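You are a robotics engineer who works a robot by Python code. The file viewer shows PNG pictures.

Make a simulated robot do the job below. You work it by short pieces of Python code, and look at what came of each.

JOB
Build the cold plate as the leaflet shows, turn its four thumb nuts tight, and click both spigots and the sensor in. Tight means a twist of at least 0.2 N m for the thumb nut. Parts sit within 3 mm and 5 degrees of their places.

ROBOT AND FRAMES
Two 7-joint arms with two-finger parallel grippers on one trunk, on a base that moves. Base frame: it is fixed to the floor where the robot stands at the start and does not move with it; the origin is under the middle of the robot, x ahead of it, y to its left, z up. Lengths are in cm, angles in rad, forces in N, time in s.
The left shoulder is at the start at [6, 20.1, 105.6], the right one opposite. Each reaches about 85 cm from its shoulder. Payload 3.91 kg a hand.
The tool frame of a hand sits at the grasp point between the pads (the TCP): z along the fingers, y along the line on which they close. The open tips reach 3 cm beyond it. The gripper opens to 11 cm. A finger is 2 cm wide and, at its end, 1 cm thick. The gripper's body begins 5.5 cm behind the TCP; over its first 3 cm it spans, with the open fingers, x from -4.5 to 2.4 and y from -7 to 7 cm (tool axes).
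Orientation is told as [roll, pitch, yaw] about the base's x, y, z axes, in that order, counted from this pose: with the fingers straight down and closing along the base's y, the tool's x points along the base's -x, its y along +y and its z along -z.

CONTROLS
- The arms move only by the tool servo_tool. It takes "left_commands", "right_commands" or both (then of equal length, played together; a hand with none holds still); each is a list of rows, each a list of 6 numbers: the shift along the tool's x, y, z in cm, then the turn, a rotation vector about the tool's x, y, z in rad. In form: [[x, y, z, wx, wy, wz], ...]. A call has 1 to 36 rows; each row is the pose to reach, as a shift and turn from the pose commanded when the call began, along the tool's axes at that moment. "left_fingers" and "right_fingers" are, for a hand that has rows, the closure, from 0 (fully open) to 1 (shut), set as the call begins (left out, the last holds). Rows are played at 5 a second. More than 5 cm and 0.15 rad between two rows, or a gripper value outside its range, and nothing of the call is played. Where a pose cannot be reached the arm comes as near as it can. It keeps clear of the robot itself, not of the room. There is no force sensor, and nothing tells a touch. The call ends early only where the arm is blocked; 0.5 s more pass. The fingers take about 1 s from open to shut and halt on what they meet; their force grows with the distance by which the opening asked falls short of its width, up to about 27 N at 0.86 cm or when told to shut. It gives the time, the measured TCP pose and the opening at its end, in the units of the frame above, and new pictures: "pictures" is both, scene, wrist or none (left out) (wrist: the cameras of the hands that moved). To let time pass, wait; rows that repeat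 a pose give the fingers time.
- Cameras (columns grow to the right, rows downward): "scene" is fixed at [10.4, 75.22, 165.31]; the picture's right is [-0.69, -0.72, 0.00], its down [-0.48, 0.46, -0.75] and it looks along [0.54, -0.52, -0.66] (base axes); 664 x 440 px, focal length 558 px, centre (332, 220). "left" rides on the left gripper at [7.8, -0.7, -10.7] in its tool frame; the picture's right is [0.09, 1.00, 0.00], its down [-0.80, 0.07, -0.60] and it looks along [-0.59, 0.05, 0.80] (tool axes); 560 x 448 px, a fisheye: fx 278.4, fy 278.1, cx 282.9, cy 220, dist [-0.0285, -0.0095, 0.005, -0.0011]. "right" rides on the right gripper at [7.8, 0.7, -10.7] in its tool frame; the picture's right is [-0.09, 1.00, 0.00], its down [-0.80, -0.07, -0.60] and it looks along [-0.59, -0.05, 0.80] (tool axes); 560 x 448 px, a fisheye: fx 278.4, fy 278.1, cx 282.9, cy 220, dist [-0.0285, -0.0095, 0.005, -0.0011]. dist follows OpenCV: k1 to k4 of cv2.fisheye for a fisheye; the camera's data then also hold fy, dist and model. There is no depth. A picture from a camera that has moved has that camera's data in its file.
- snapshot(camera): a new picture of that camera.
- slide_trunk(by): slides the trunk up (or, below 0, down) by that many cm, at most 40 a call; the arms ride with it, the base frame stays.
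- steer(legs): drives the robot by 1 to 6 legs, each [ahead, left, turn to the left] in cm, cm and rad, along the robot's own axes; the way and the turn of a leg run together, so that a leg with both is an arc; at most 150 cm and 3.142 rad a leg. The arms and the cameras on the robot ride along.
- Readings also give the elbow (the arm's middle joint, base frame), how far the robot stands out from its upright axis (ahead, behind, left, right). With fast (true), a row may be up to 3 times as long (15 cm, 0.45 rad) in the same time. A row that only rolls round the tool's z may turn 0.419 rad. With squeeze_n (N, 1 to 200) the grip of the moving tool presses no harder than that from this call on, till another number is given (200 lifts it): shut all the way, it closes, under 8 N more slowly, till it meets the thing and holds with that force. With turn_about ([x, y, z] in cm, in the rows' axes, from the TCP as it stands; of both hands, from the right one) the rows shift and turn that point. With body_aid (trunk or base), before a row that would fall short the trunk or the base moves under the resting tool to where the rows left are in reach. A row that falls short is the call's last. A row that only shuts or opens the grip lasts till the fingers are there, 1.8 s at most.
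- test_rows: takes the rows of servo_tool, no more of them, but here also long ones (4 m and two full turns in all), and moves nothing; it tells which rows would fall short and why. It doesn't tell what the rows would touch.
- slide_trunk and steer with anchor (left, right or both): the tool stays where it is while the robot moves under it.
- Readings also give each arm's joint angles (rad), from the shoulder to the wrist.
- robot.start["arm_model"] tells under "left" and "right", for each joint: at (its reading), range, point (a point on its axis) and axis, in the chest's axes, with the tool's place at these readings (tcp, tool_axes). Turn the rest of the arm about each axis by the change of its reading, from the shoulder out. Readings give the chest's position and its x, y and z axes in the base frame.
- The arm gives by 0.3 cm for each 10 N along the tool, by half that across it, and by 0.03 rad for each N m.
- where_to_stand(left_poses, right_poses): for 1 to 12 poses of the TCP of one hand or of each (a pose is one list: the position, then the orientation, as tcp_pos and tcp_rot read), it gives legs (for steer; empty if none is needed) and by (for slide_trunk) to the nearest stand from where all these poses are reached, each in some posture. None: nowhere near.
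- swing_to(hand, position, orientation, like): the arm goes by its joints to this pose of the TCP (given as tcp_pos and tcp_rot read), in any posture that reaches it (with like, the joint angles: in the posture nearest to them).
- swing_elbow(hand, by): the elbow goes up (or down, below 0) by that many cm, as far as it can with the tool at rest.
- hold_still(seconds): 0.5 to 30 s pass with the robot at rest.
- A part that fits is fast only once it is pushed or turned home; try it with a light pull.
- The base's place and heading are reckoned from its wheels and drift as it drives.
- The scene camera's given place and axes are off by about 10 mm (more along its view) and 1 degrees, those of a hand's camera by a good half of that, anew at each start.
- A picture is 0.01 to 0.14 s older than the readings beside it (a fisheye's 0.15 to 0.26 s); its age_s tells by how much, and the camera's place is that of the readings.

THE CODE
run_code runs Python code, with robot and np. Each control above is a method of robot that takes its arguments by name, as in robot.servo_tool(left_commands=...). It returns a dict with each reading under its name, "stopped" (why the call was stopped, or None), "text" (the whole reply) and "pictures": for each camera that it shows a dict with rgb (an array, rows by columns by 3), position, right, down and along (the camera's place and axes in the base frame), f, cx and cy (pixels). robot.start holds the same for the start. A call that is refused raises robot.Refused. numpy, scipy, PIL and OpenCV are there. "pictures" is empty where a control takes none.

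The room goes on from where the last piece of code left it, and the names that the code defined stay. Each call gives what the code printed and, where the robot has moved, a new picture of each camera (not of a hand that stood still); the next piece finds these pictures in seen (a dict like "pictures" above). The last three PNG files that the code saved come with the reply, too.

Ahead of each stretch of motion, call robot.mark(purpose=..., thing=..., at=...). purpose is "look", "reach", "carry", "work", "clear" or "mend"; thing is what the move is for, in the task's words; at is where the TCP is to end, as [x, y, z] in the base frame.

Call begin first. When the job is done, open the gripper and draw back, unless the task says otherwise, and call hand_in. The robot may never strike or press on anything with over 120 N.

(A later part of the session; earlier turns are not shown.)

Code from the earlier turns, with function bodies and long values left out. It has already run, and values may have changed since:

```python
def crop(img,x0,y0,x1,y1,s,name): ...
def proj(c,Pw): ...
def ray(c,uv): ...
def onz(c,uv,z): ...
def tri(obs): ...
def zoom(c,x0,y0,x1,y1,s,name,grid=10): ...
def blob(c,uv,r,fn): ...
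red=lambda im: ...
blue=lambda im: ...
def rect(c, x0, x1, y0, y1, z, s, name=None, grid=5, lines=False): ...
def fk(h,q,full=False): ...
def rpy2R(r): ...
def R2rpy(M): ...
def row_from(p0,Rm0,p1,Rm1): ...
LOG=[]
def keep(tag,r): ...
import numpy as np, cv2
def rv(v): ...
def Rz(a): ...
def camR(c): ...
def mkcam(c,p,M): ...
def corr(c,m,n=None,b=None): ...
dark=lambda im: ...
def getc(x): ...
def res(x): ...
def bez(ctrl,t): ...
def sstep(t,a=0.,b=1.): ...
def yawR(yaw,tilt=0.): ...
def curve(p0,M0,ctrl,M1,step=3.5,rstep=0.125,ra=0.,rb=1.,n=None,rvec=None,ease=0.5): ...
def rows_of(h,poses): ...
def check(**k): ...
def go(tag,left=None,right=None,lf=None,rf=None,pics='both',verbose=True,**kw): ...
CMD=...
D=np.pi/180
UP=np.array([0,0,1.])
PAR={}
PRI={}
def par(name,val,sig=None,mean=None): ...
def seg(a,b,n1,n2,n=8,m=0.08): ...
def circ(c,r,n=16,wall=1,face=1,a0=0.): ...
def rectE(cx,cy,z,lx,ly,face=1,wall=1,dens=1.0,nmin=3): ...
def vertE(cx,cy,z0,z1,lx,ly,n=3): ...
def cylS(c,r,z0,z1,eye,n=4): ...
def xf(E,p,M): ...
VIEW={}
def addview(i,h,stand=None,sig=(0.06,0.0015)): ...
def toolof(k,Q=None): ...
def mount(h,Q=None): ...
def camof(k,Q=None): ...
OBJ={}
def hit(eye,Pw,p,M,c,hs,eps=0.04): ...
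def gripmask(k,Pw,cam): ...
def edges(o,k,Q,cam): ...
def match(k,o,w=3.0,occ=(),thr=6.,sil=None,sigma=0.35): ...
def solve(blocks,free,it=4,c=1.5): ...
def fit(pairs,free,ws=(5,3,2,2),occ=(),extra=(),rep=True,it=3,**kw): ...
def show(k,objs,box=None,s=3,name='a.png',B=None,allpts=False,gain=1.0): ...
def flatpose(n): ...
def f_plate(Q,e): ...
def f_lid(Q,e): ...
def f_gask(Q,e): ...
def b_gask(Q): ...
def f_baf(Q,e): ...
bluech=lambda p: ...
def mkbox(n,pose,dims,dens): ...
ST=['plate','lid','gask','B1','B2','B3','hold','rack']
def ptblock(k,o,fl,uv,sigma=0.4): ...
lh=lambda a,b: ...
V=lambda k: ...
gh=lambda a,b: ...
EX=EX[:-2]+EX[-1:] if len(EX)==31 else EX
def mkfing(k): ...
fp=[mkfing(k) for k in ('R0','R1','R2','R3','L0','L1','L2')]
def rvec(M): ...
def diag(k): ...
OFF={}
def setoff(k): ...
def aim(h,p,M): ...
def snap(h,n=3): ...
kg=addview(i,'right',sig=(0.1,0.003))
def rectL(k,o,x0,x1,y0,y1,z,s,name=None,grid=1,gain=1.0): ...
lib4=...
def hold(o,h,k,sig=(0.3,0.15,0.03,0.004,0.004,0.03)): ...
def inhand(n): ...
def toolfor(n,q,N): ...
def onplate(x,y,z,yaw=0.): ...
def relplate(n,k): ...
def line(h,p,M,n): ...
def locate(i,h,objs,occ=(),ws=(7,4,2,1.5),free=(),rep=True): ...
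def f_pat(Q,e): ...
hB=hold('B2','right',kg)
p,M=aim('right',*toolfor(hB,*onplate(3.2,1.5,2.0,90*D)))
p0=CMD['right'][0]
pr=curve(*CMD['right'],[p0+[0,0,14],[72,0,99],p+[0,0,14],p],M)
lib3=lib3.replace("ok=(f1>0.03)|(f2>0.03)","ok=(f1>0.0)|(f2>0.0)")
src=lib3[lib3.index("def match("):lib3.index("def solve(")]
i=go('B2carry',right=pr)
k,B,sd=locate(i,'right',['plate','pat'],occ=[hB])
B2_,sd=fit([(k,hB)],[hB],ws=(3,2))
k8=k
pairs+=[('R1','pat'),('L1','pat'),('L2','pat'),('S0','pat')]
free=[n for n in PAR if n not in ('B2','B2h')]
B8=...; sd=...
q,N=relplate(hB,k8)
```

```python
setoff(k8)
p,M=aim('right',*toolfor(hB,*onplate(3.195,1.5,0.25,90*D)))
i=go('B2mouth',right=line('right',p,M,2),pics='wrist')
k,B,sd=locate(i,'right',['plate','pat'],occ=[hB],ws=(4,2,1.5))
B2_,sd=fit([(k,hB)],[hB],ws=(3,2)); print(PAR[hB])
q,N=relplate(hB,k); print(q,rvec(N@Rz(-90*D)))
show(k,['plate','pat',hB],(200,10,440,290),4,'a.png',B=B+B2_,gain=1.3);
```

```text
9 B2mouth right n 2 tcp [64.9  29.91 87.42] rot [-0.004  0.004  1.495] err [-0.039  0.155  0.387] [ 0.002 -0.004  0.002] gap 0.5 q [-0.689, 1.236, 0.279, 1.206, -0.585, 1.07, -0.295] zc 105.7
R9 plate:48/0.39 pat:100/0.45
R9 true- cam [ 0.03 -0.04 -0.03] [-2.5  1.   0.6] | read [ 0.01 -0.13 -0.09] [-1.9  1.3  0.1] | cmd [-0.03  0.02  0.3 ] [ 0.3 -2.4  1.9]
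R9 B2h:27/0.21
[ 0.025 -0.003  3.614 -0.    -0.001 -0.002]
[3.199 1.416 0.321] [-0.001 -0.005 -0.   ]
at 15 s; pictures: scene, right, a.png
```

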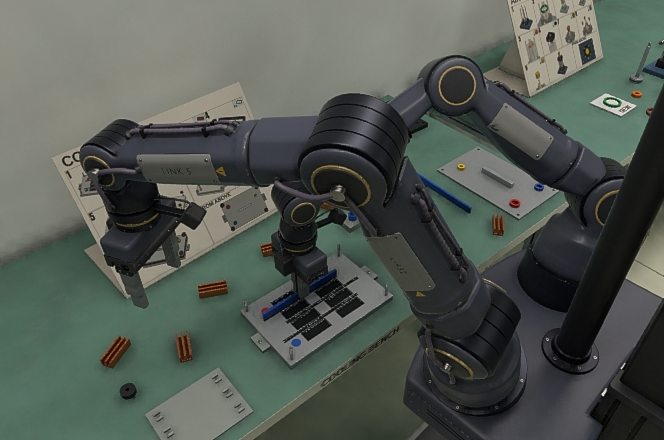

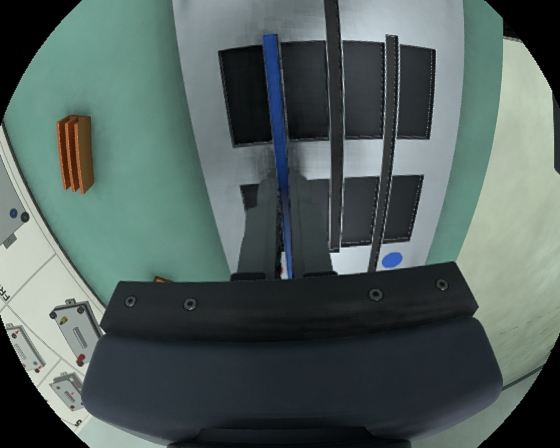

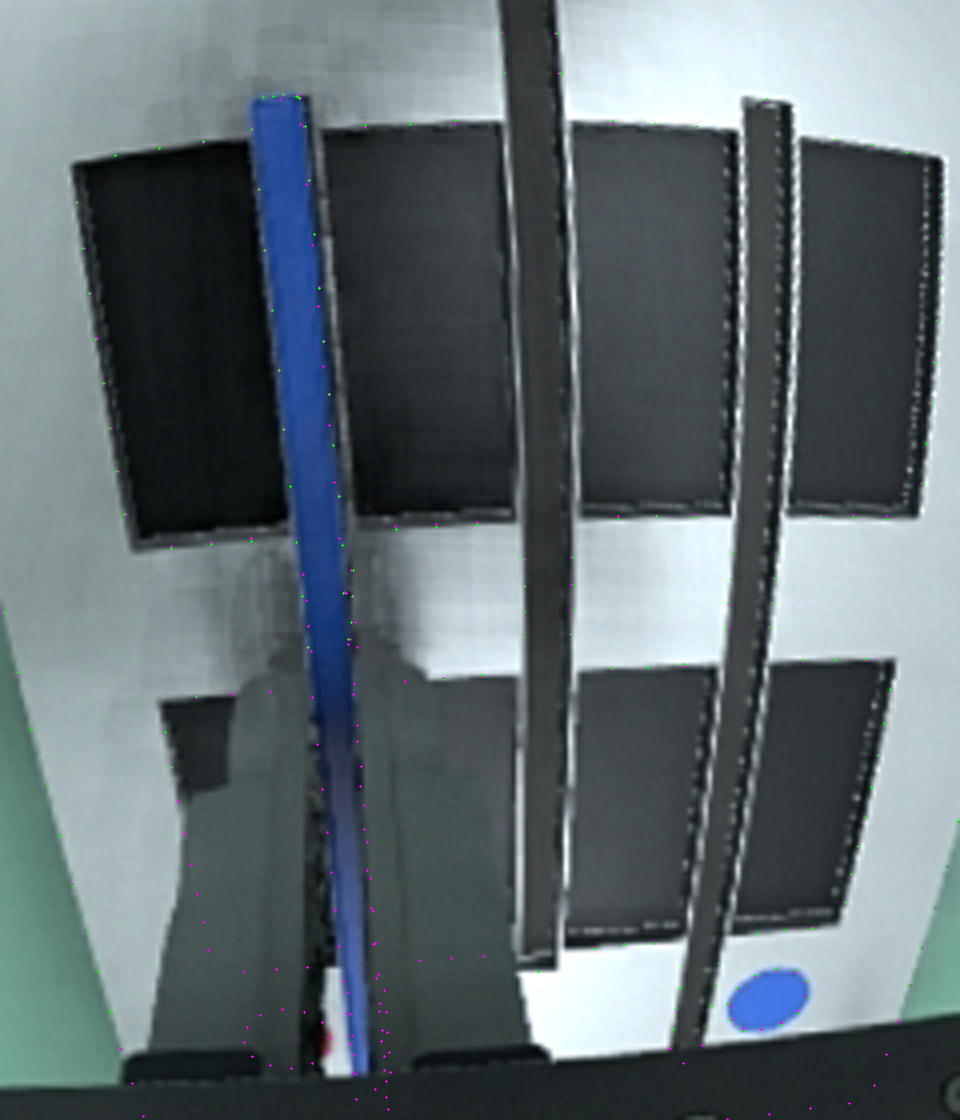

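```python
ps=[aim('right',*toolfor(hB,*onplate(3.195,1.5,z,90*D))) for z in (0.2,0.0,-0.25,-0.5)]
i=go('B2in',right=ps,pics='both')
k,B,sd=locate(i,'right',['plate','pat'],occ=[hB],ws=(4,2,1.5))
B2_,sd=fit([(k,hB)],[hB],ws=(3,2)); print(PAR[hB])
q,N=relplate(hB,k); print(q,rvec(N@Rz(-90*D)))
show(k,['plate','pat',hB],(200,10,440,290),4,'a.png',B=B+B2_,gain=1.3);
```

```text
10 B2in right n 4 tcp [64.82 29.91 86.7 ] rot [0.002 0.006 1.495] err [-0.139  0.074  0.487] [-0.    -0.003  0.001] gap 0.5 q [-0.689, 1.25, 0.278, 1.203, -0.586, 1.063, -0.293] zc 105.72
R10 plate:44/0.38 pat:93/0.44
R10 true- cam [ 0.02 -0.2   0.02] [ 0.2  1.4 -1. ] | read [ 0.05 -0.1  -0.02] [-0.6 -1.3  0.2] | cmd [-0.09 -0.02  0.47] [-0.8 -3.8  1.5]
R10 B2h:27/0.16
[ 0.024 -0.009  3.617  0.002 -0.001 -0.003]
[ 3.154  1.444 -0.331] [-0.001 -0.004  0.001]
at 16 s; pictures: scene, right, a.png
```

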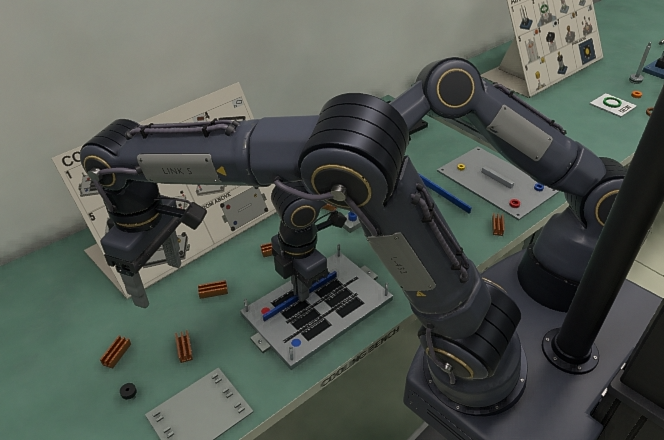

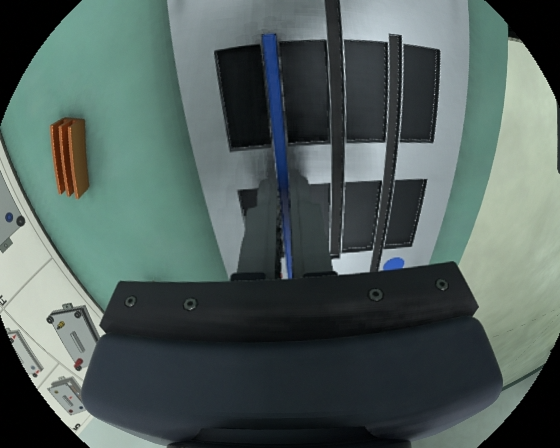

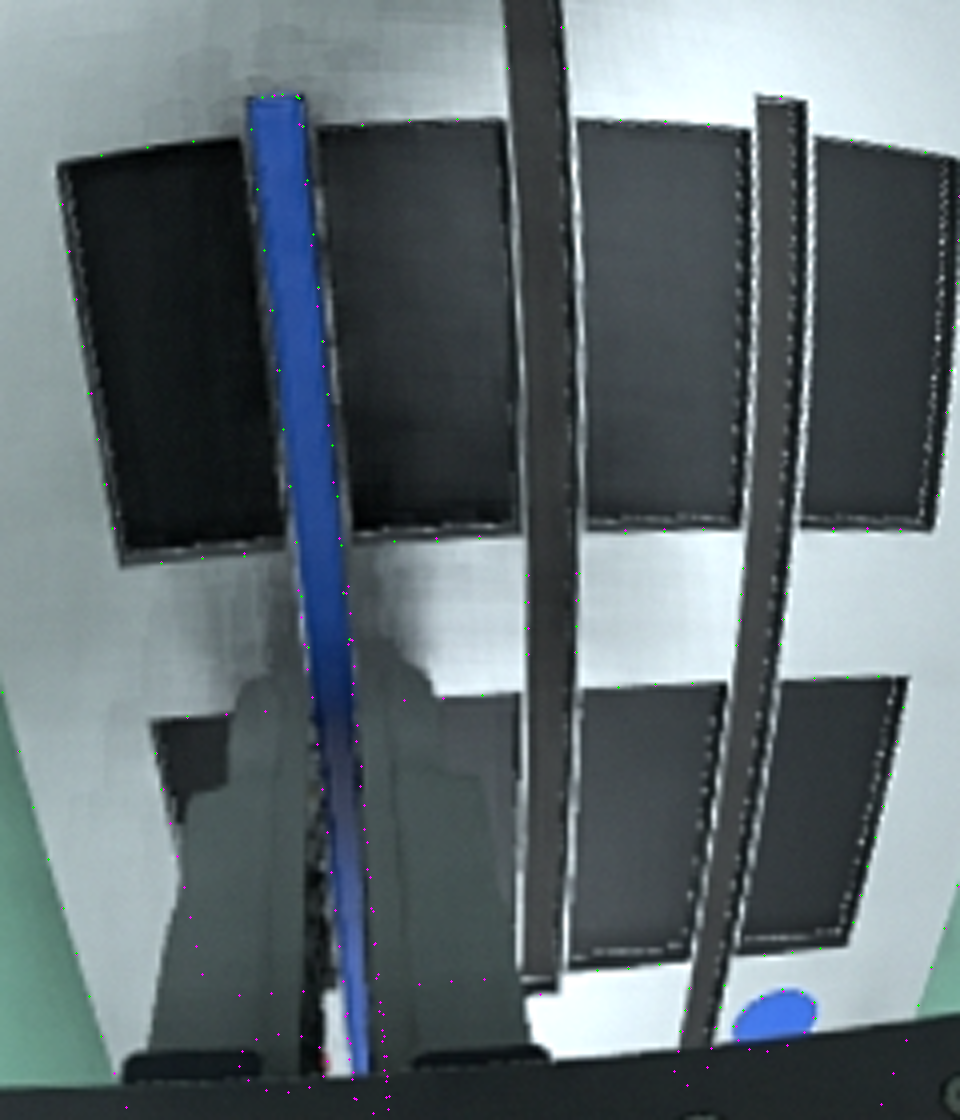

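```python
FREEOFF={'right':(np.array([-0.03,0.07,0.2]),rv([0,0,0.002])),'left':(np.array([-0.25,-0.15,0.15]),rv([0,0,0.002]))}
def release(h,tag,gap,up=3.5,thing='',pics='both'):
    p0,M0=CMD[h]; p=p0-M0[:,2]*up if False else p0+UP*up
    robot.mark(purpose='clear',thing=thing,at=[float(v) for v in p])
    ps=[(p0,M0)]+[(p0+UP*up*t,M0) for t in (0.25,0.6,1.0)]
    return go(tag,**{h:ps,h[0]+'f':gap},pics=pics)
def place_obj(o,x,y,z,yaw):
    """the part now rides on the plate: free x,y,z,yaw there"""
    n=o+'p'; par(n,[x,y,z,0,0,0],[0.3,0.3,0.3,0.03,0.03,0.05])
    def pose(Q,k):
        p,M=OBJ['plate']['pose'](Q,k); return p+M@(Q[n][:3]+UP*Q['plateD'][2]),M@rv(Q[n][3:])@Rz(yaw)
    ob=dict(OBJ[o]); ob['pose']=pose; ob['names']=[n,'plate','plateD','zt']+[a for a in OBJ[o]['names'] if a not in (o,'zt')]; OBJ[n]=ob; return n
i=release('right','B2rel',2.2,thing='first baffle')
ON=[place_obj('B2',3.19,1.48,-0.35,90*D)]
k,B,sd=locate(i,'right',['plate','pat'],occ=ON,ws=(4,2,1.5))
B2_,sd=fit([(k,'B2p')],['B2p'],ws=(3,2)); print(PAR['B2p'],sd)
show(k,['plate','pat','B2p'],(200,10,440,290),4,'a.png',B=B+B2_,gain=1.3);
```

```text
11 B2rel right n 4 tcp [65.01 29.85 90.16] rot [0.002 0.006 1.495] err [0.051 0.014 0.447] [-0.    -0.003  0.001] gap 2.18 q [-0.698, 1.196, 0.291, 1.19, -0.565, 1.129, -0.309] zc 105.7
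R11 plate:56/0.36 pat:104/0.42
R11 true- cam [-0.05  0.01 -0.12] [-0.8  0.6 -1.3] | read [-0.09 -0.02 -0.23] [-0.5 -1.3  0.4] | cmd [-0.04 -0.    0.22] [-0.7 -3.8  1.8]
R11 B2p:60/0.14
[ 3.157  1.484 -0.459  0.026  0.006  0.001] {'B2p': array([0.005, 0.016, 0.131, 0.017, 0.005, 0.001])}
at 18 s; pictures: scene, right, a.png
```

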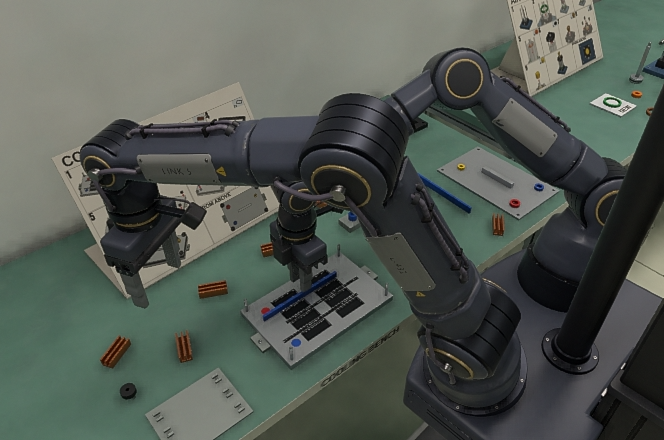

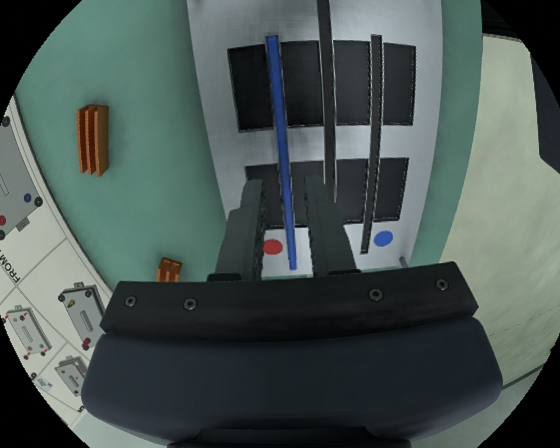

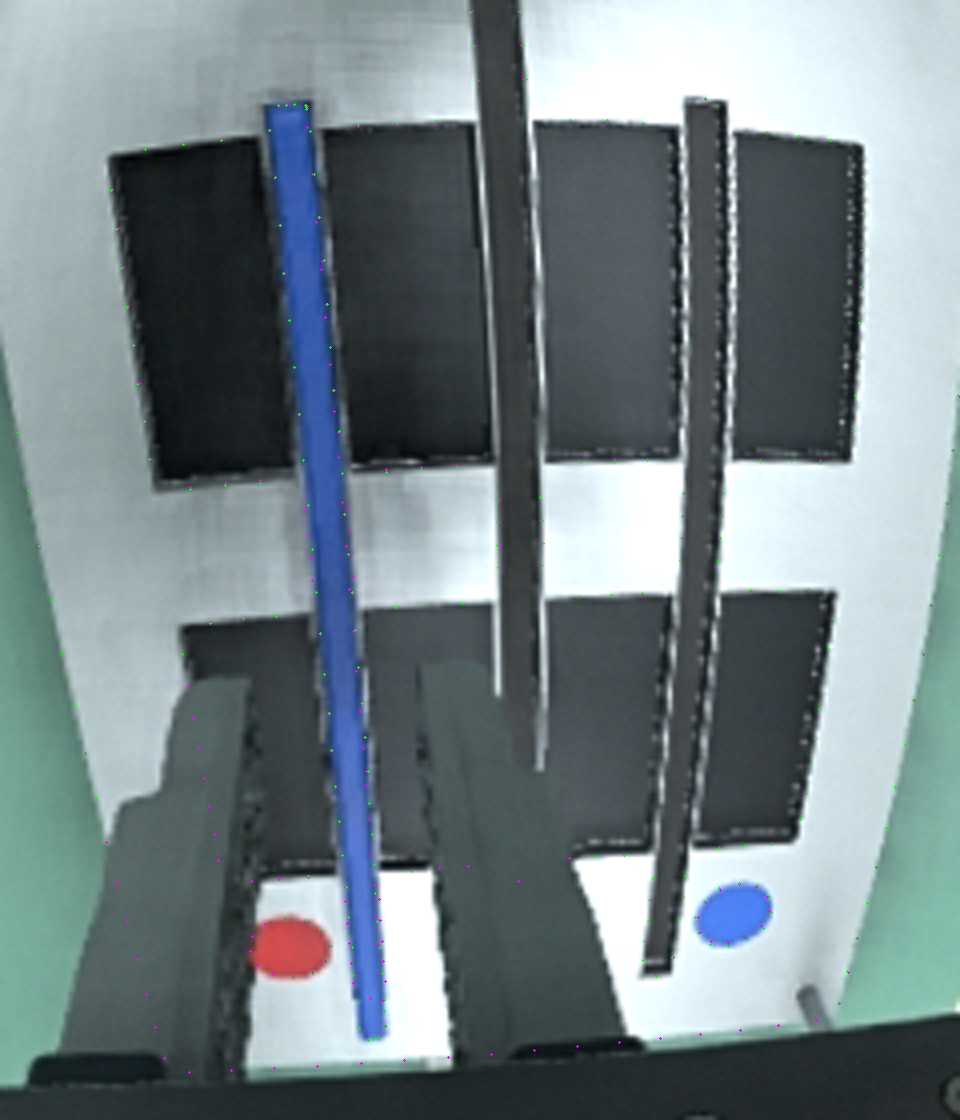

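```python
def arc(h,p,M,h0=8,h1=10,mid=None,ra=0.05,rb=0.85,step=4.0,rvec_=None,last=None,**kw):
    p0,M0=CMD[h]; c=[p0+UP*h0]+([np.array(mid,float)] if mid is not None else [])+[p+UP*h1,p+UP*h1*0.5,p]
    ps=curve(p0,M0,c,M,step=step,ra=ra,rb=rb,rvec=rvec_,**kw)
    if last:  # a slow last step
        a=ps[-2][0]-p; ps.insert(-1,(p+a*min(0.4,last/np.linalg.norm(a)),M))
    return ps
def ptab(ps): print(np.array([np.r_[a,R2rpy(A)] for a,A in ps]))
ZT=PAR['zt'][0]; OFF['right']=FREEOFF['right']
b=PAR['B3']; p,M=aim('right',[b[0],b[1],ZT+3.65],yawR(b[2]))
pr=arc('right',p,M,h0=7,h1=13,last=0.6); ptab(pr); print(check(right=pr))
robot.mark(purpose='reach',thing='second baffle',at=[float(v) for v in p])
i=go('B3down',right=pr,rf=2.2)
k,B,sd=locate(i,'right',['lid','B3','hold','plate'],ws=(5,3,2))
p,M=toolof(k); print(M.T@(np.r_[b[:2],ZT]-p),R2rpy(M),b)
show(k,ST,name='a.png',s=2,B=B);
```

```text
[[ 65.002  28.286  91.718   0.005   0.006   1.493]
 [ 65.078  25.588  92.918   0.004   0.006   1.428]
 [ 65.166  22.485  93.778   0.004   0.006   1.334]
 [ 65.251  19.455  94.374   0.003   0.006   1.226]
 [ 65.332  16.59   94.794   0.003   0.005   1.111]
 [ 65.41   13.815  95.098   0.002   0.005   0.992]
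 [ 65.487  11.084  95.312   0.002   0.005   0.868]
 [ 65.563   8.368  95.447   0.001   0.004   0.743]
 [ 65.64    5.642  95.505   0.001   0.004   0.616]
 [ 65.718   2.878  95.483   0.      0.003   0.489]
 [ 65.798   0.047  95.366   0.      0.002   0.363]
 [ 65.881  -2.898  95.128   0.      0.002   0.24 ]
 [ 65.969  -6.033  94.709  -0.      0.001   0.121]
 [ 66.066  -9.465  93.968  -0.      0.001   0.008]
 [ 66.158 -12.718  92.777  -0.      0.     -0.079]
 [ 66.231 -15.339  90.916  -0.      0.     -0.095]
 [ 66.269 -16.669  88.314  -0.      0.     -0.095]
 [ 66.273 -16.813  86.279   0.      0.     -0.095]
 [ 66.274 -16.856  85.68   -0.      0.     -0.095]]
every row is in reach
12 B3down right n 19 tcp [ 66.09 -16.72  85.87] rot [ 0.003  0.    -0.096] err [-0.184  0.136  0.19 ] [ 0.003 -0.    -0.001] gap 2.18 q [-0.026, 0.583, -0.215, 1.96, -0.408, 0.593, 0.286] zc 105.61
R12 lid:54/0.16 B3:48/0.23 hold:30/0.20
R12 true- cam [ 0.19 -0.14  0.04] [-0.8  1.1  0.7] | read [ 0.11 -0.09 -0.04] [-0.8  1.3  0.8] | cmd [-0.07  0.05  0.15] [2.1 1.  0.1]
[-0.045  0.016  3.602] [ 0.002  0.001 -0.095] [ 66.244 -16.786  -0.093]
at 22 s; pictures: scene, right, a.png
```

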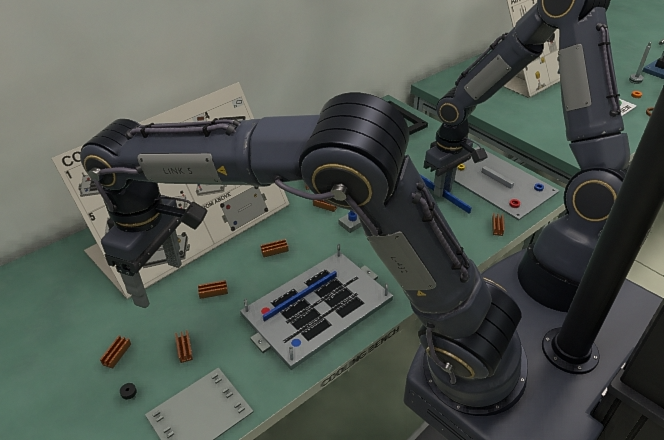

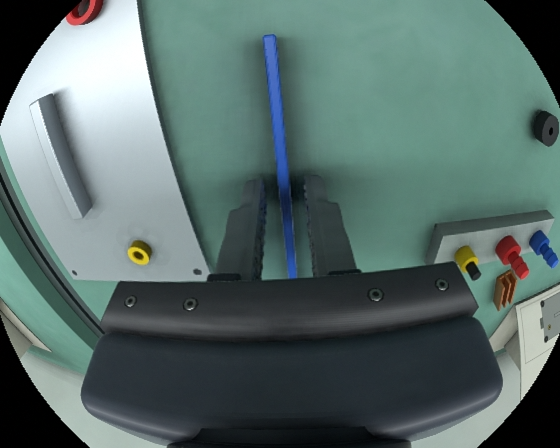

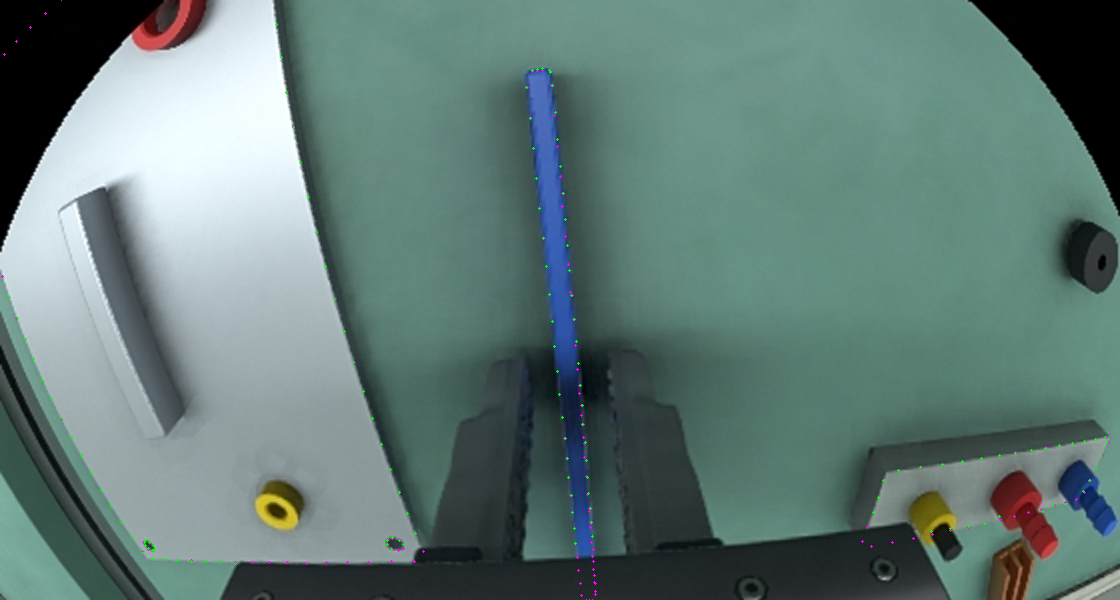

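```python
def grip_baffle(o,marks,occ=()):
    i=go(o+'grip',right=[CMD['right']],rf=0,pics='wrist')
    kg,B,sd=locate(i,'right',marks,ws=(4,3,2),occ=occ)
    B,sd=fit([(kg,o)],[o],ws=(3,2)); hB=hold(o,'right',kg); print(PAR[o],PAR[hB])
    return hB,kg
def at_slot(i,hB,fitheld=True):
    k,B,sd=locate(i,'right',['plate','pat'],occ=[hB]+ON,ws=(6,4,2,1.5))
    B2_,sd=fit([(k,hB)],[hB],ws=(3,2)); print('inhand',PAR[hB])
    q,N=relplate(hB,k); print('on plate',q,rvec(N@Rz(-90*D)))
    show(k,['plate','pat',hB],(160,0,420,290),3,'a.png',B=B+B2_,gain=1.3); return k,q,N
hB,kg=grip_baffle('B3',['lid','hold'])
if abs(LOG[-1]['r']['right_finger_gap']-0.5)<0.1:
    OFF['right']=(np.array([-0.03,0.05,0.25]),rv([0,-0.002,0.002]))
    p,M=aim('right',*toolfor(hB,*onplate(0,-1.5,0.5,90*D)))
    pr=arc('right',p,M,h0=14,h1=16,ra=0.1,rb=0.8,last=0.6); ptab(pr); t=check(right=pr); print(t)
    if t.startswith('every'):
        robot.mark(purpose='carry',thing='second baffle to the middle slot',at=[float(v) for v in p-[0,0,0.9]])
        i=go('B3carry',right=pr); k,q,N=at_slot(i,hB)
```

```text
13 B3grip right n 1 tcp [ 66.14 -16.68  85.89] rot [ 0.002  0.002 -0.096] err [-0.134  0.176  0.21 ] [ 0.002  0.002 -0.001] gap 0.5 q [-0.028, 0.583, -0.215, 1.958, -0.408, 0.597, 0.288] zc 105.61
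R13 lid:57/0.09 hold:30/0.18
R13 true- cam [ 0.08 -0.22 -0.  ] [-0.5  1.2  1.7] | read [ 0.09 -0.11  0.01] [-0.9  0.1  1.3] | cmd [-0.04  0.07  0.22] [1.3 1.9 0.5]
R13 B3:27/0.18
[ 66.204 -16.786  -0.092] [ 0.02  -0.003  3.671  0.     0.     0.   ]
[[ 66.21  -16.257  88.289  -0.      0.     -0.095]
 [ 66.021 -14.508  90.707   0.      0.     -0.092]
 [ 65.746 -11.954  92.731   0.      0.     -0.008]
 [ 65.444  -9.149  94.266   0.      0.      0.101]
 [ 65.16   -6.515  95.362   0.      0.001   0.217]
 [ 64.886  -3.971  96.205   0.      0.001   0.338]
 [ 64.616  -1.472  96.873   0.001   0.001   0.463]
 [ 64.349   1.013  97.406   0.001   0.002   0.591]
 [ 64.079   3.51   97.82    0.001   0.002   0.72 ]
 [ 63.807   6.043  98.122   0.001   0.002   0.85 ]
 [ 63.527   8.64   98.309   0.002   0.002   0.98 ]
 [ 63.235  11.343  98.364   0.002   0.002   1.108]
 [ 62.926  14.216  98.246   0.002   0.002   1.233]
 [ 62.584  17.391  97.851   0.003   0.002   1.354]
 [ 62.205  20.904  96.937   0.003   0.002   1.461]
 [ 61.872  23.995  95.331   0.003   0.002   1.492]
 [ 61.643  26.118  92.884   0.003   0.002   1.492]
 [ 61.555  26.936  90.011   0.003   0.002   1.492]
 [ 61.547  27.015  87.915   0.003   0.002   1.492]
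 [ 61.544  27.037  87.315   0.003   0.002   1.492]]
every row is in reach
14 B3carry right n 20 tcp [61.4  27.18 87.29] rot [ 0.007 -0.001  1.494] err [-0.144  0.143 -0.025] [0.003 0.004 0.002] gap 0.5 q [-0.686, 1.138, 0.272, 1.421, -0.588, 0.965, -0.225] zc 105.58
R14 plate:40/0.26 pat:69/0.34
R14 true- cam [-0.09  0.   -0.03] [-3.6 -1.   0.7] | read [ 0.06 -0.02 -0.07] [-2.  -2.6  1.1] | cmd [-0.09  0.12 -0.1 ] [1.4 1.  2.9]
R14 B3h:27/0.20
inhand [ 0.028 -0.01   3.679  0.004 -0.001  0.001]
on plate [-0.066 -1.436  0.143] [ 0.003 -0.001 -0.   ]
at 28 s; pictures: scene, right, a.png
```

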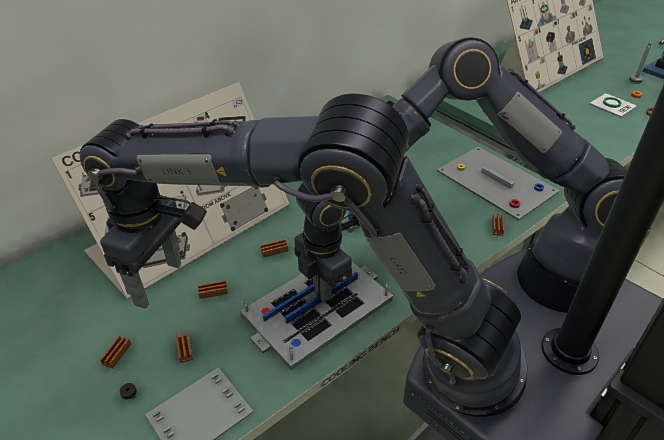

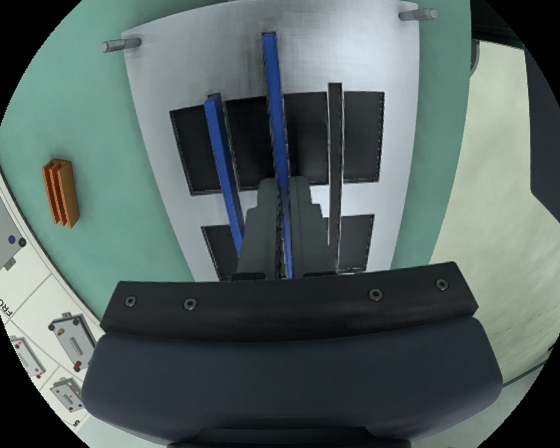

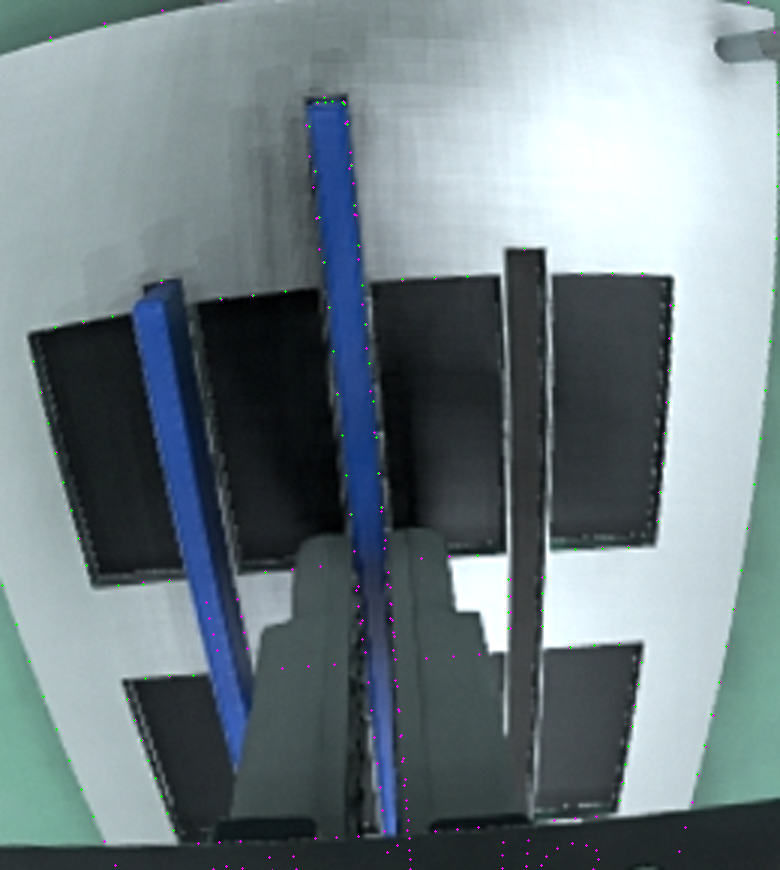

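```python
def insert_baffle(hB,x,y,tag):
    ps=[aim('right',*toolfor(hB,*onplate(x,y,z,90*D))) for z in (0.18,0.05,-0.25,-0.55)]
    i=go(tag,right=ps); return at_slot(i,hB)
k,q,N=insert_baffle(hB,0,-1.5,'B3in')
```

```text
15 B3in right n 4 tcp [61.5  27.19 86.8 ] rot [0.    0.003 1.496] err [-0.109  0.213  0.178] [ 0.001 -0.004  0.004] gap 0.5 q [-0.689, 1.145, 0.265, 1.422, -0.593, 0.96, -0.222] zc 105.59
R15 plate:40/0.25 pat:66/0.38
R15 true- cam [0.02 0.04 0.  ] [-3.9 -0.5  0.1] | read [-0.05 -0.11  0.01] [-3.6 -0.2 -0.4] | cmd [-0.16  0.1   0.19] [-2.2 -4.4  3.1]
R15 B3h:27/0.24
inhand [ 0.018 -0.004  3.68   0.005 -0.001 -0.   ]
on plate [-0.053 -1.528 -0.264] [-0.003 -0.006  0.002]
at 30 s; pictures: scene, right, a.png
```

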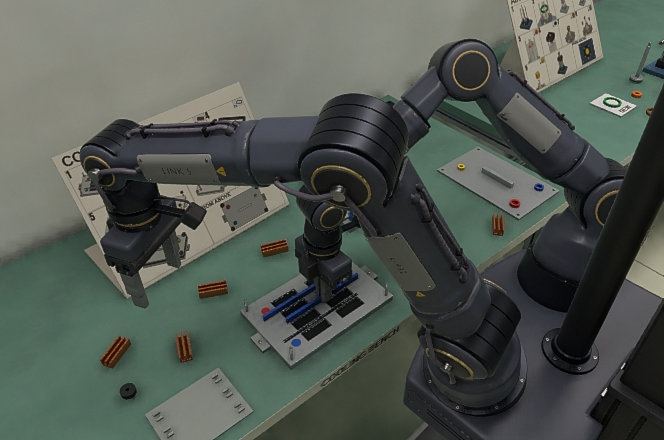

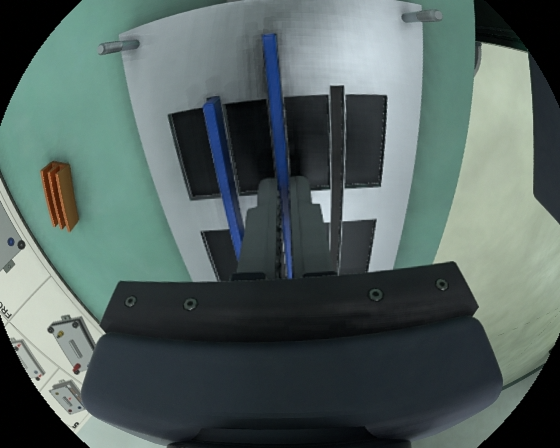

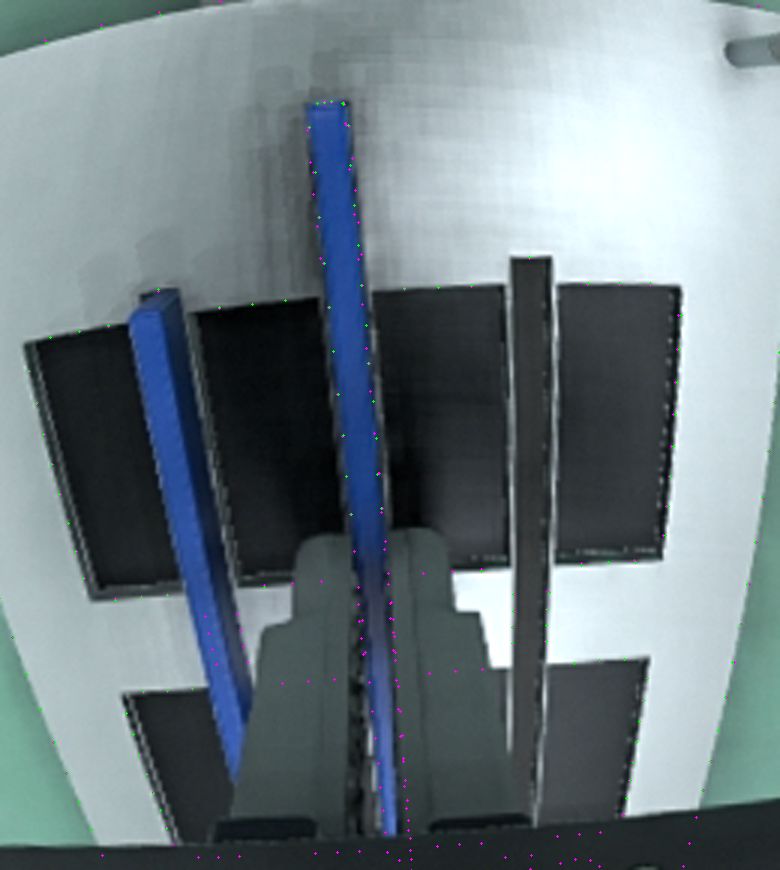

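```python
i=release('right','B3rel',2.2,thing='second baffle')
ON.append(place_obj('B3',-0.03,-1.5,-0.3,90*D))
k,B,sd=locate(i,'right',['plate','pat'],occ=ON,ws=(4,2,1.5))
for n in ON: PRI[n]=(PRI[n][0],np.array([.3,.3,.3,.003,.1,.05]))
B2_,sd=fit([(k,n) for n in ON],ON,ws=(3,2),occ=ON); print(PAR['B2p'],PAR['B3p'])
show(k,['plate','pat']+ON,(160,0,420,290),3,'b.png',B=B+B2_,gain=1.3)
b=PAR['B1']; OFF['right']=(np.array([-0.05,0.07,0.1]),rv([0,0,0.002]))
p,M=aim('right',[b[0],b[1],ZT+3.7],yawR(b[2]))
pr=arc('right',p,M,h0=9,h1=14,last=0.6); ptab(pr); print(check(right=pr))
# leaflet corners
print(tri([(camof('S0'),(52,157)),(camof('R1'),(549,310))]))
zoom(V('R1'),380,190,560,360,5,'a.png')
```

```text
16 B3rel right n 4 tcp [61.35 26.89 90.15] rot [0.    0.003 1.496] err [-0.259 -0.087  0.028] [ 0.001 -0.004  0.004] gap 2.16 q [-0.693, 1.084, 0.286, 1.417, -0.567, 1.026, -0.239] zc 105.58
R16 plate:57/0.20 pat:68/0.51
R16 true- cam [-0.08 -0.12  0.03] [-4.3  2.8  0.5] | read [0.11 0.02 0.  ] [-2.5  4.1  0.7] | cmd [-0.15 -0.06  0.03] [-1.2 -0.1  4.3]
R16 B2p:15/0.15 B3p:60/0.19
[ 3.025  1.448 -0.332 -0.     0.088  0.001] [-0.027 -1.629 -0.246  0.001 -0.001  0.001]
[[62.382 26.118 92.396  0.004  0.005  1.491]
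 [64.041 24.275 93.952  0.004  0.005  1.422]
 [66.017 22.08  95.025  0.003  0.005  1.325]
 [67.912 19.974 95.721  0.003  0.004  1.218]
 [69.721 17.963 96.199  0.002  0.004  1.104]
 [71.483 16.005 96.531  0.002  0.004  0.985]
 [73.221 14.074 96.749  0.002  0.004  0.863]
 [74.951 12.151 96.87   0.001  0.003  0.738]
 [76.688 10.221 96.896  0.001  0.003  0.612]
 [78.446  8.267 96.823  0.001  0.002  0.486]
 [80.243  6.271 96.637  0.     0.002  0.361]
 [82.103  4.204 96.307  0.     0.001  0.239]
 [84.064  2.024 95.766  0.     0.001  0.12 ]
 [86.202 -0.351 94.852 -0.     0.     0.006]
 [88.277 -2.658 93.367 -0.     0.    -0.086]
 [89.83  -4.383 91.178  0.    -0.    -0.108]
 [90.52  -5.15  88.452  0.    -0.    -0.108]
 [90.591 -5.228 86.43   0.     0.    -0.108]
 [90.611 -5.251 85.83   0.    -0.    -0.108]]
every row is in reach
(array([103.245,  53.934, 108.303]), [array([1.4, 3.5]), array([0.1, 2.6])])
at 31 s; pictures: scene, right, b.png, a.png
```

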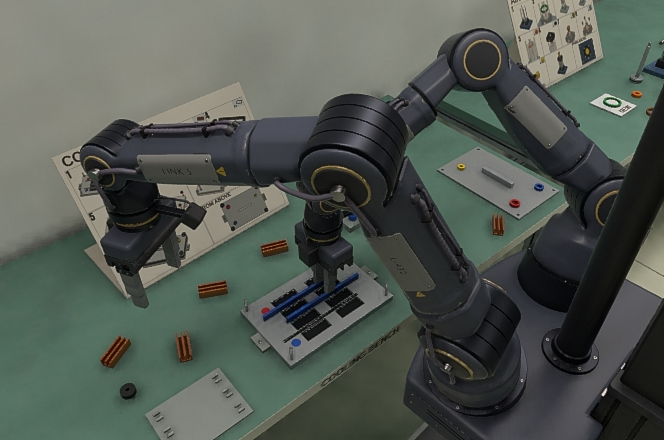

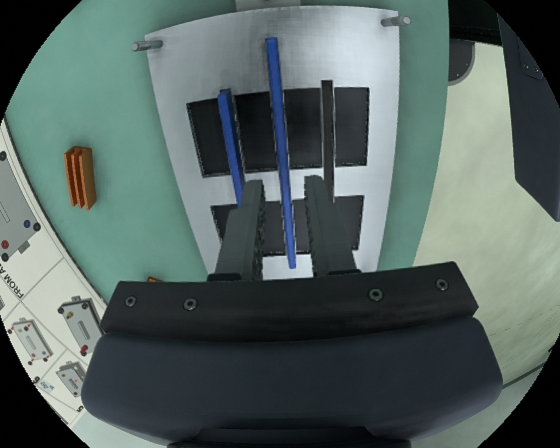

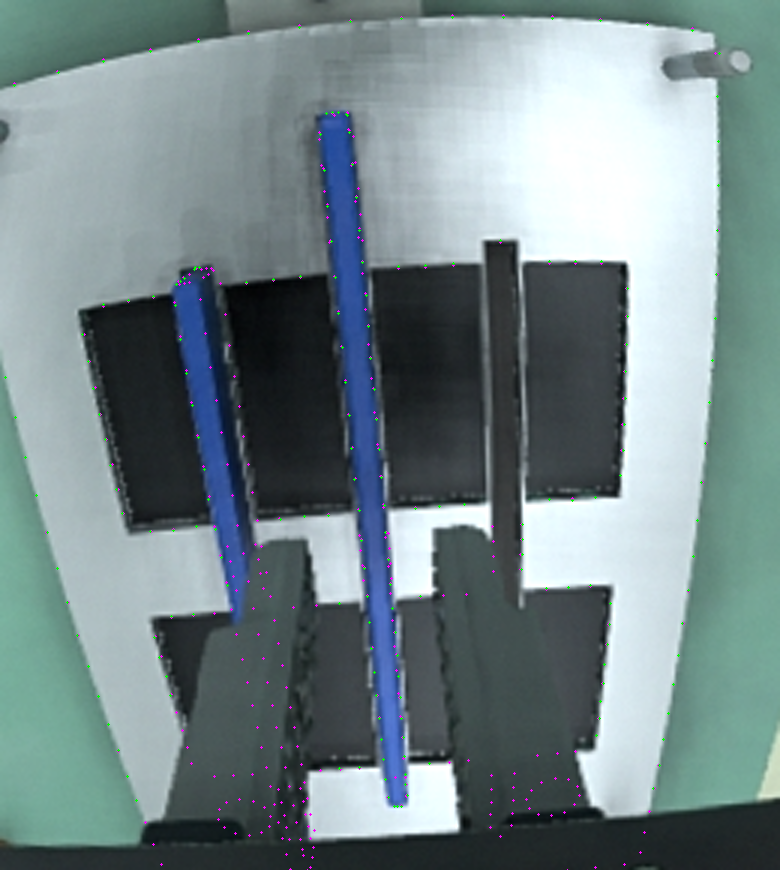

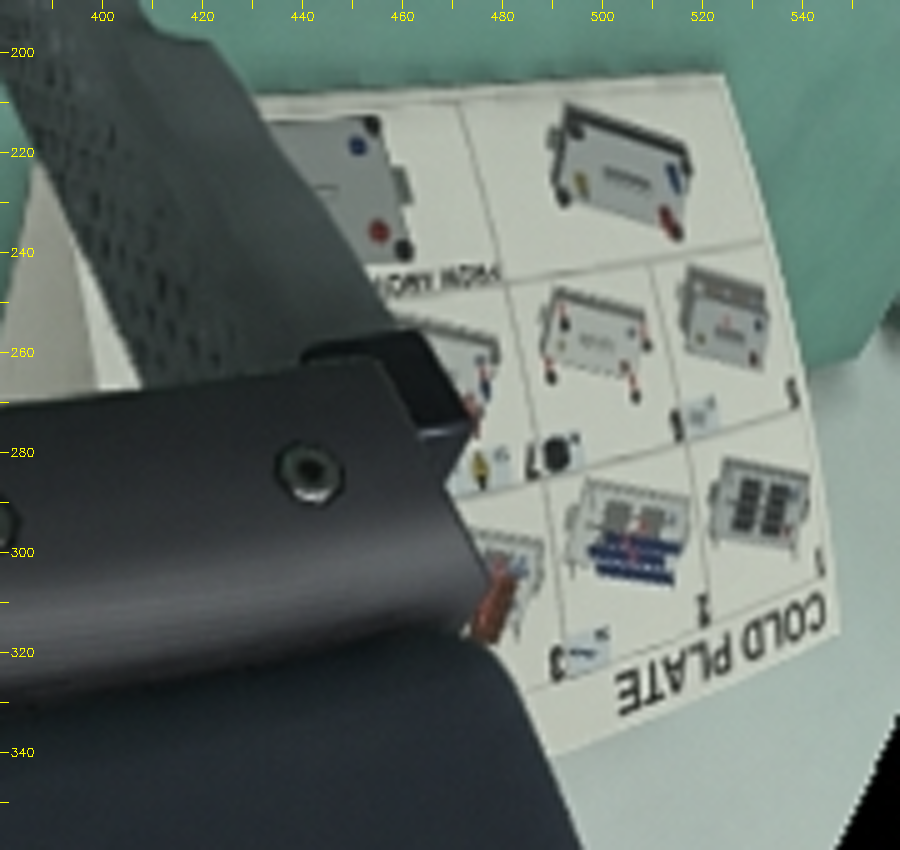

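```python
PAR['B2p']=np.array([3.165,1.48,-0.3,0,0,0.001]); PAR['B3p']=np.array([-0.027,-1.6,-0.3,0,0,0.001])
robot.mark(purpose='reach',thing='third baffle',at=[float(v) for v in p])
i=go('B1down',right=pr)
k,B,sd=locate(i,'right',['gask','B1','hold'],ws=(6,4,2))
p,M=toolof(k); print(M.T@(np.r_[b[:2],ZT]-p),R2rpy(M),b)
show(k,ST,name='a.png',s=2,B=B);
```

```text
17 B1down right n 19 tcp [90.54 -5.06 85.9 ] rot [-0.001  0.002 -0.106] err [-0.071  0.191  0.07 ] [-0.001  0.002  0.002] gap 2.16 q [-0.127, 1.23, -0.093, 0.749, -0.279, 1.211, 0.311] zc 105.53
R17 gask:77/0.20 B1:49/0.22
R17 true- cam [ 0.16 -0.14  0.05] [ 2.1 -0.6  0.1] | read [ 0.07 -0.07  0.2 ] [-0.9  0.2 -2. ] | cmd [-0.    0.12  0.27] [-1.6  2.3 -0.1]
[ 0.034 -0.045  3.865] [-0.002  0.002 -0.108] [90.561 -5.181 -0.106]
at 35 s; pictures: scene, right, a.png
```

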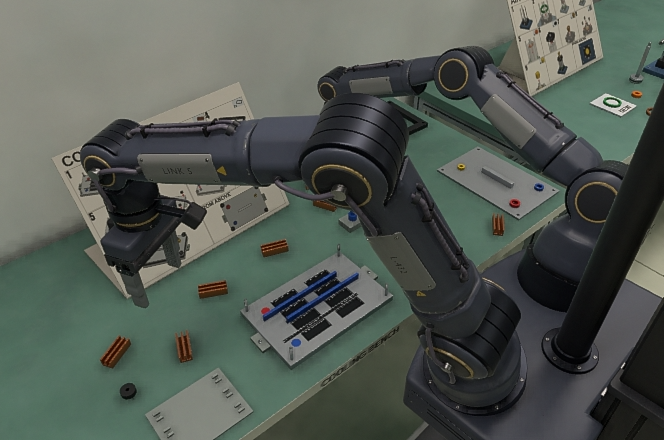

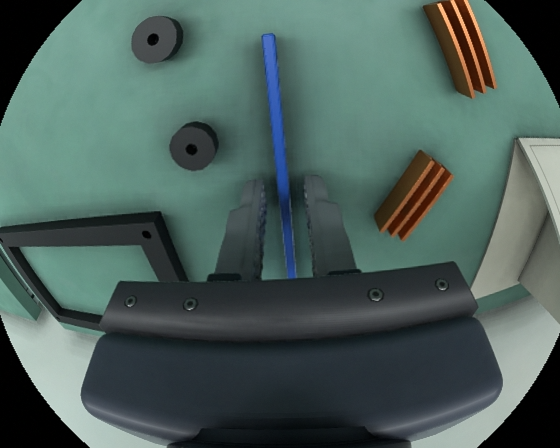

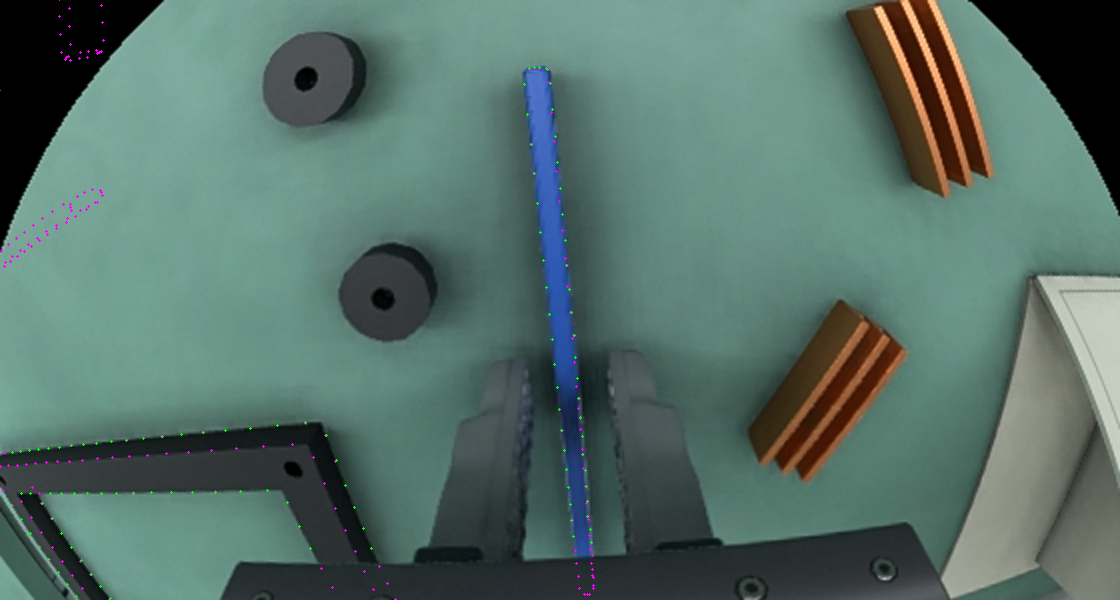

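```python
hB,kg=grip_baffle('B1',['gask'])
if abs(LOG[-1]['r']['right_finger_gap']-0.5)<0.1:
    OFF['right']=(np.array([-0.08,0.08,0.1]),rv([0,-0.001,0.002]))
    p,M=aim('right',*toolfor(hB,*onplate(-3.195,1.5,0.6,90*D)))
    pr=arc('right',p,M,h0=15,h1=16,ra=0.15,rb=0.8,last=0.6); ptab(pr); t=check(right=pr); print(t)
    if t.startswith('every'):
        robot.mark(purpose='carry',thing='third baffle to the near slot',at=[float(v) for v in p-[0,0,0.9]])
        i=go('B1carry',right=pr); k,q,N=at_slot(i,hB)
```

```text
18 B1grip right n 1 tcp [90.59 -5.08 85.94] rot [-0.003  0.002 -0.106] err [-0.021  0.171  0.11 ] [-0.003  0.002  0.002] gap 0.54 q [-0.127, 1.232, -0.094, 0.744, -0.281, 1.215, 0.311] zc 105.53
R18 gask:77/0.19
R18 true- cam [ 0.08 -0.12  0.04] [-0.8  0.8  0.3] | read [ 0.03 -0.14  0.03] [-1.  -0.1 -1.7] | cmd [0.01 0.03 0.14] [-3.8  2.3  0.2]
R18 B1:27/0.21
[90.559 -5.239 -0.107] [ 0.054 -0.007  3.743  0.     0.     0.   ]
[[90.257 -4.858 88.342  0.    -0.    -0.108]
 [89.199 -3.684 90.703  0.    -0.    -0.108]
 [87.623 -1.934 92.704  0.    -0.    -0.108]
 [85.706  0.194 94.359 -0.    -0.    -0.034]
 [83.719  2.399 95.626 -0.    -0.     0.075]
 [81.925  4.39  96.523 -0.001 -0.     0.189]
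 [80.233  6.269 97.206 -0.001 -0.     0.307]
 [78.595  8.086 97.743 -0.001  0.     0.429]
 [76.985  9.873 98.166 -0.002  0.     0.552]
 [75.383 11.652 98.492 -0.002  0.     0.677]
 [73.772 13.44  98.726 -0.002  0.     0.802]
 [72.135 15.257 98.869 -0.002  0.001  0.927]
 [70.45  17.128 98.91  -0.003  0.001  1.05 ]
 [68.685 19.086 98.829 -0.003  0.001  1.172]
 [66.786 21.194 98.574 -0.003  0.001  1.29 ]
 [64.635 23.581 98.015 -0.003  0.002  1.404]
 [62.405 26.057 96.973 -0.003  0.002  1.494]
 [60.491 28.181 95.327 -0.003  0.002  1.494]
 [59.185 29.631 92.954 -0.003  0.002  1.494]
 [58.674 30.198 90.218 -0.003  0.002  1.494]
 [58.624 30.253 88.236 -0.003  0.002  1.494]
 [58.609 30.27  87.637 -0.003  0.002  1.494]]
every row is in reach
19 B1carry right n 22 tcp [58.53 30.21 87.87] rot [-0.002  0.002  1.495] err [-0.079 -0.06   0.233] [-0.     0.001  0.001] gap 0.54 q [-0.778, 1.159, 0.274, 1.391, -0.564, 0.986, -0.161] zc 105.48
R19 plate:50/0.32 pat:75/0.34
R19 true- cam [-0.12 -0.1   0.05] [-0.6  4.5  2.9] | read [-0.09 -0.11 -0.04] [-1.1  3.8  2.5] | cmd [-0.17 -0.17  0.19] [-1.1  4.8  3.4]
R19 B1h:27/0.30
inhand [ 0.054 -0.004  3.749  0.003 -0.001 -0.001]
on plate [-3.291  1.238  0.686] [-0.     0.003  0.002]
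at 41 s; pictures: scene, right, a.png
```

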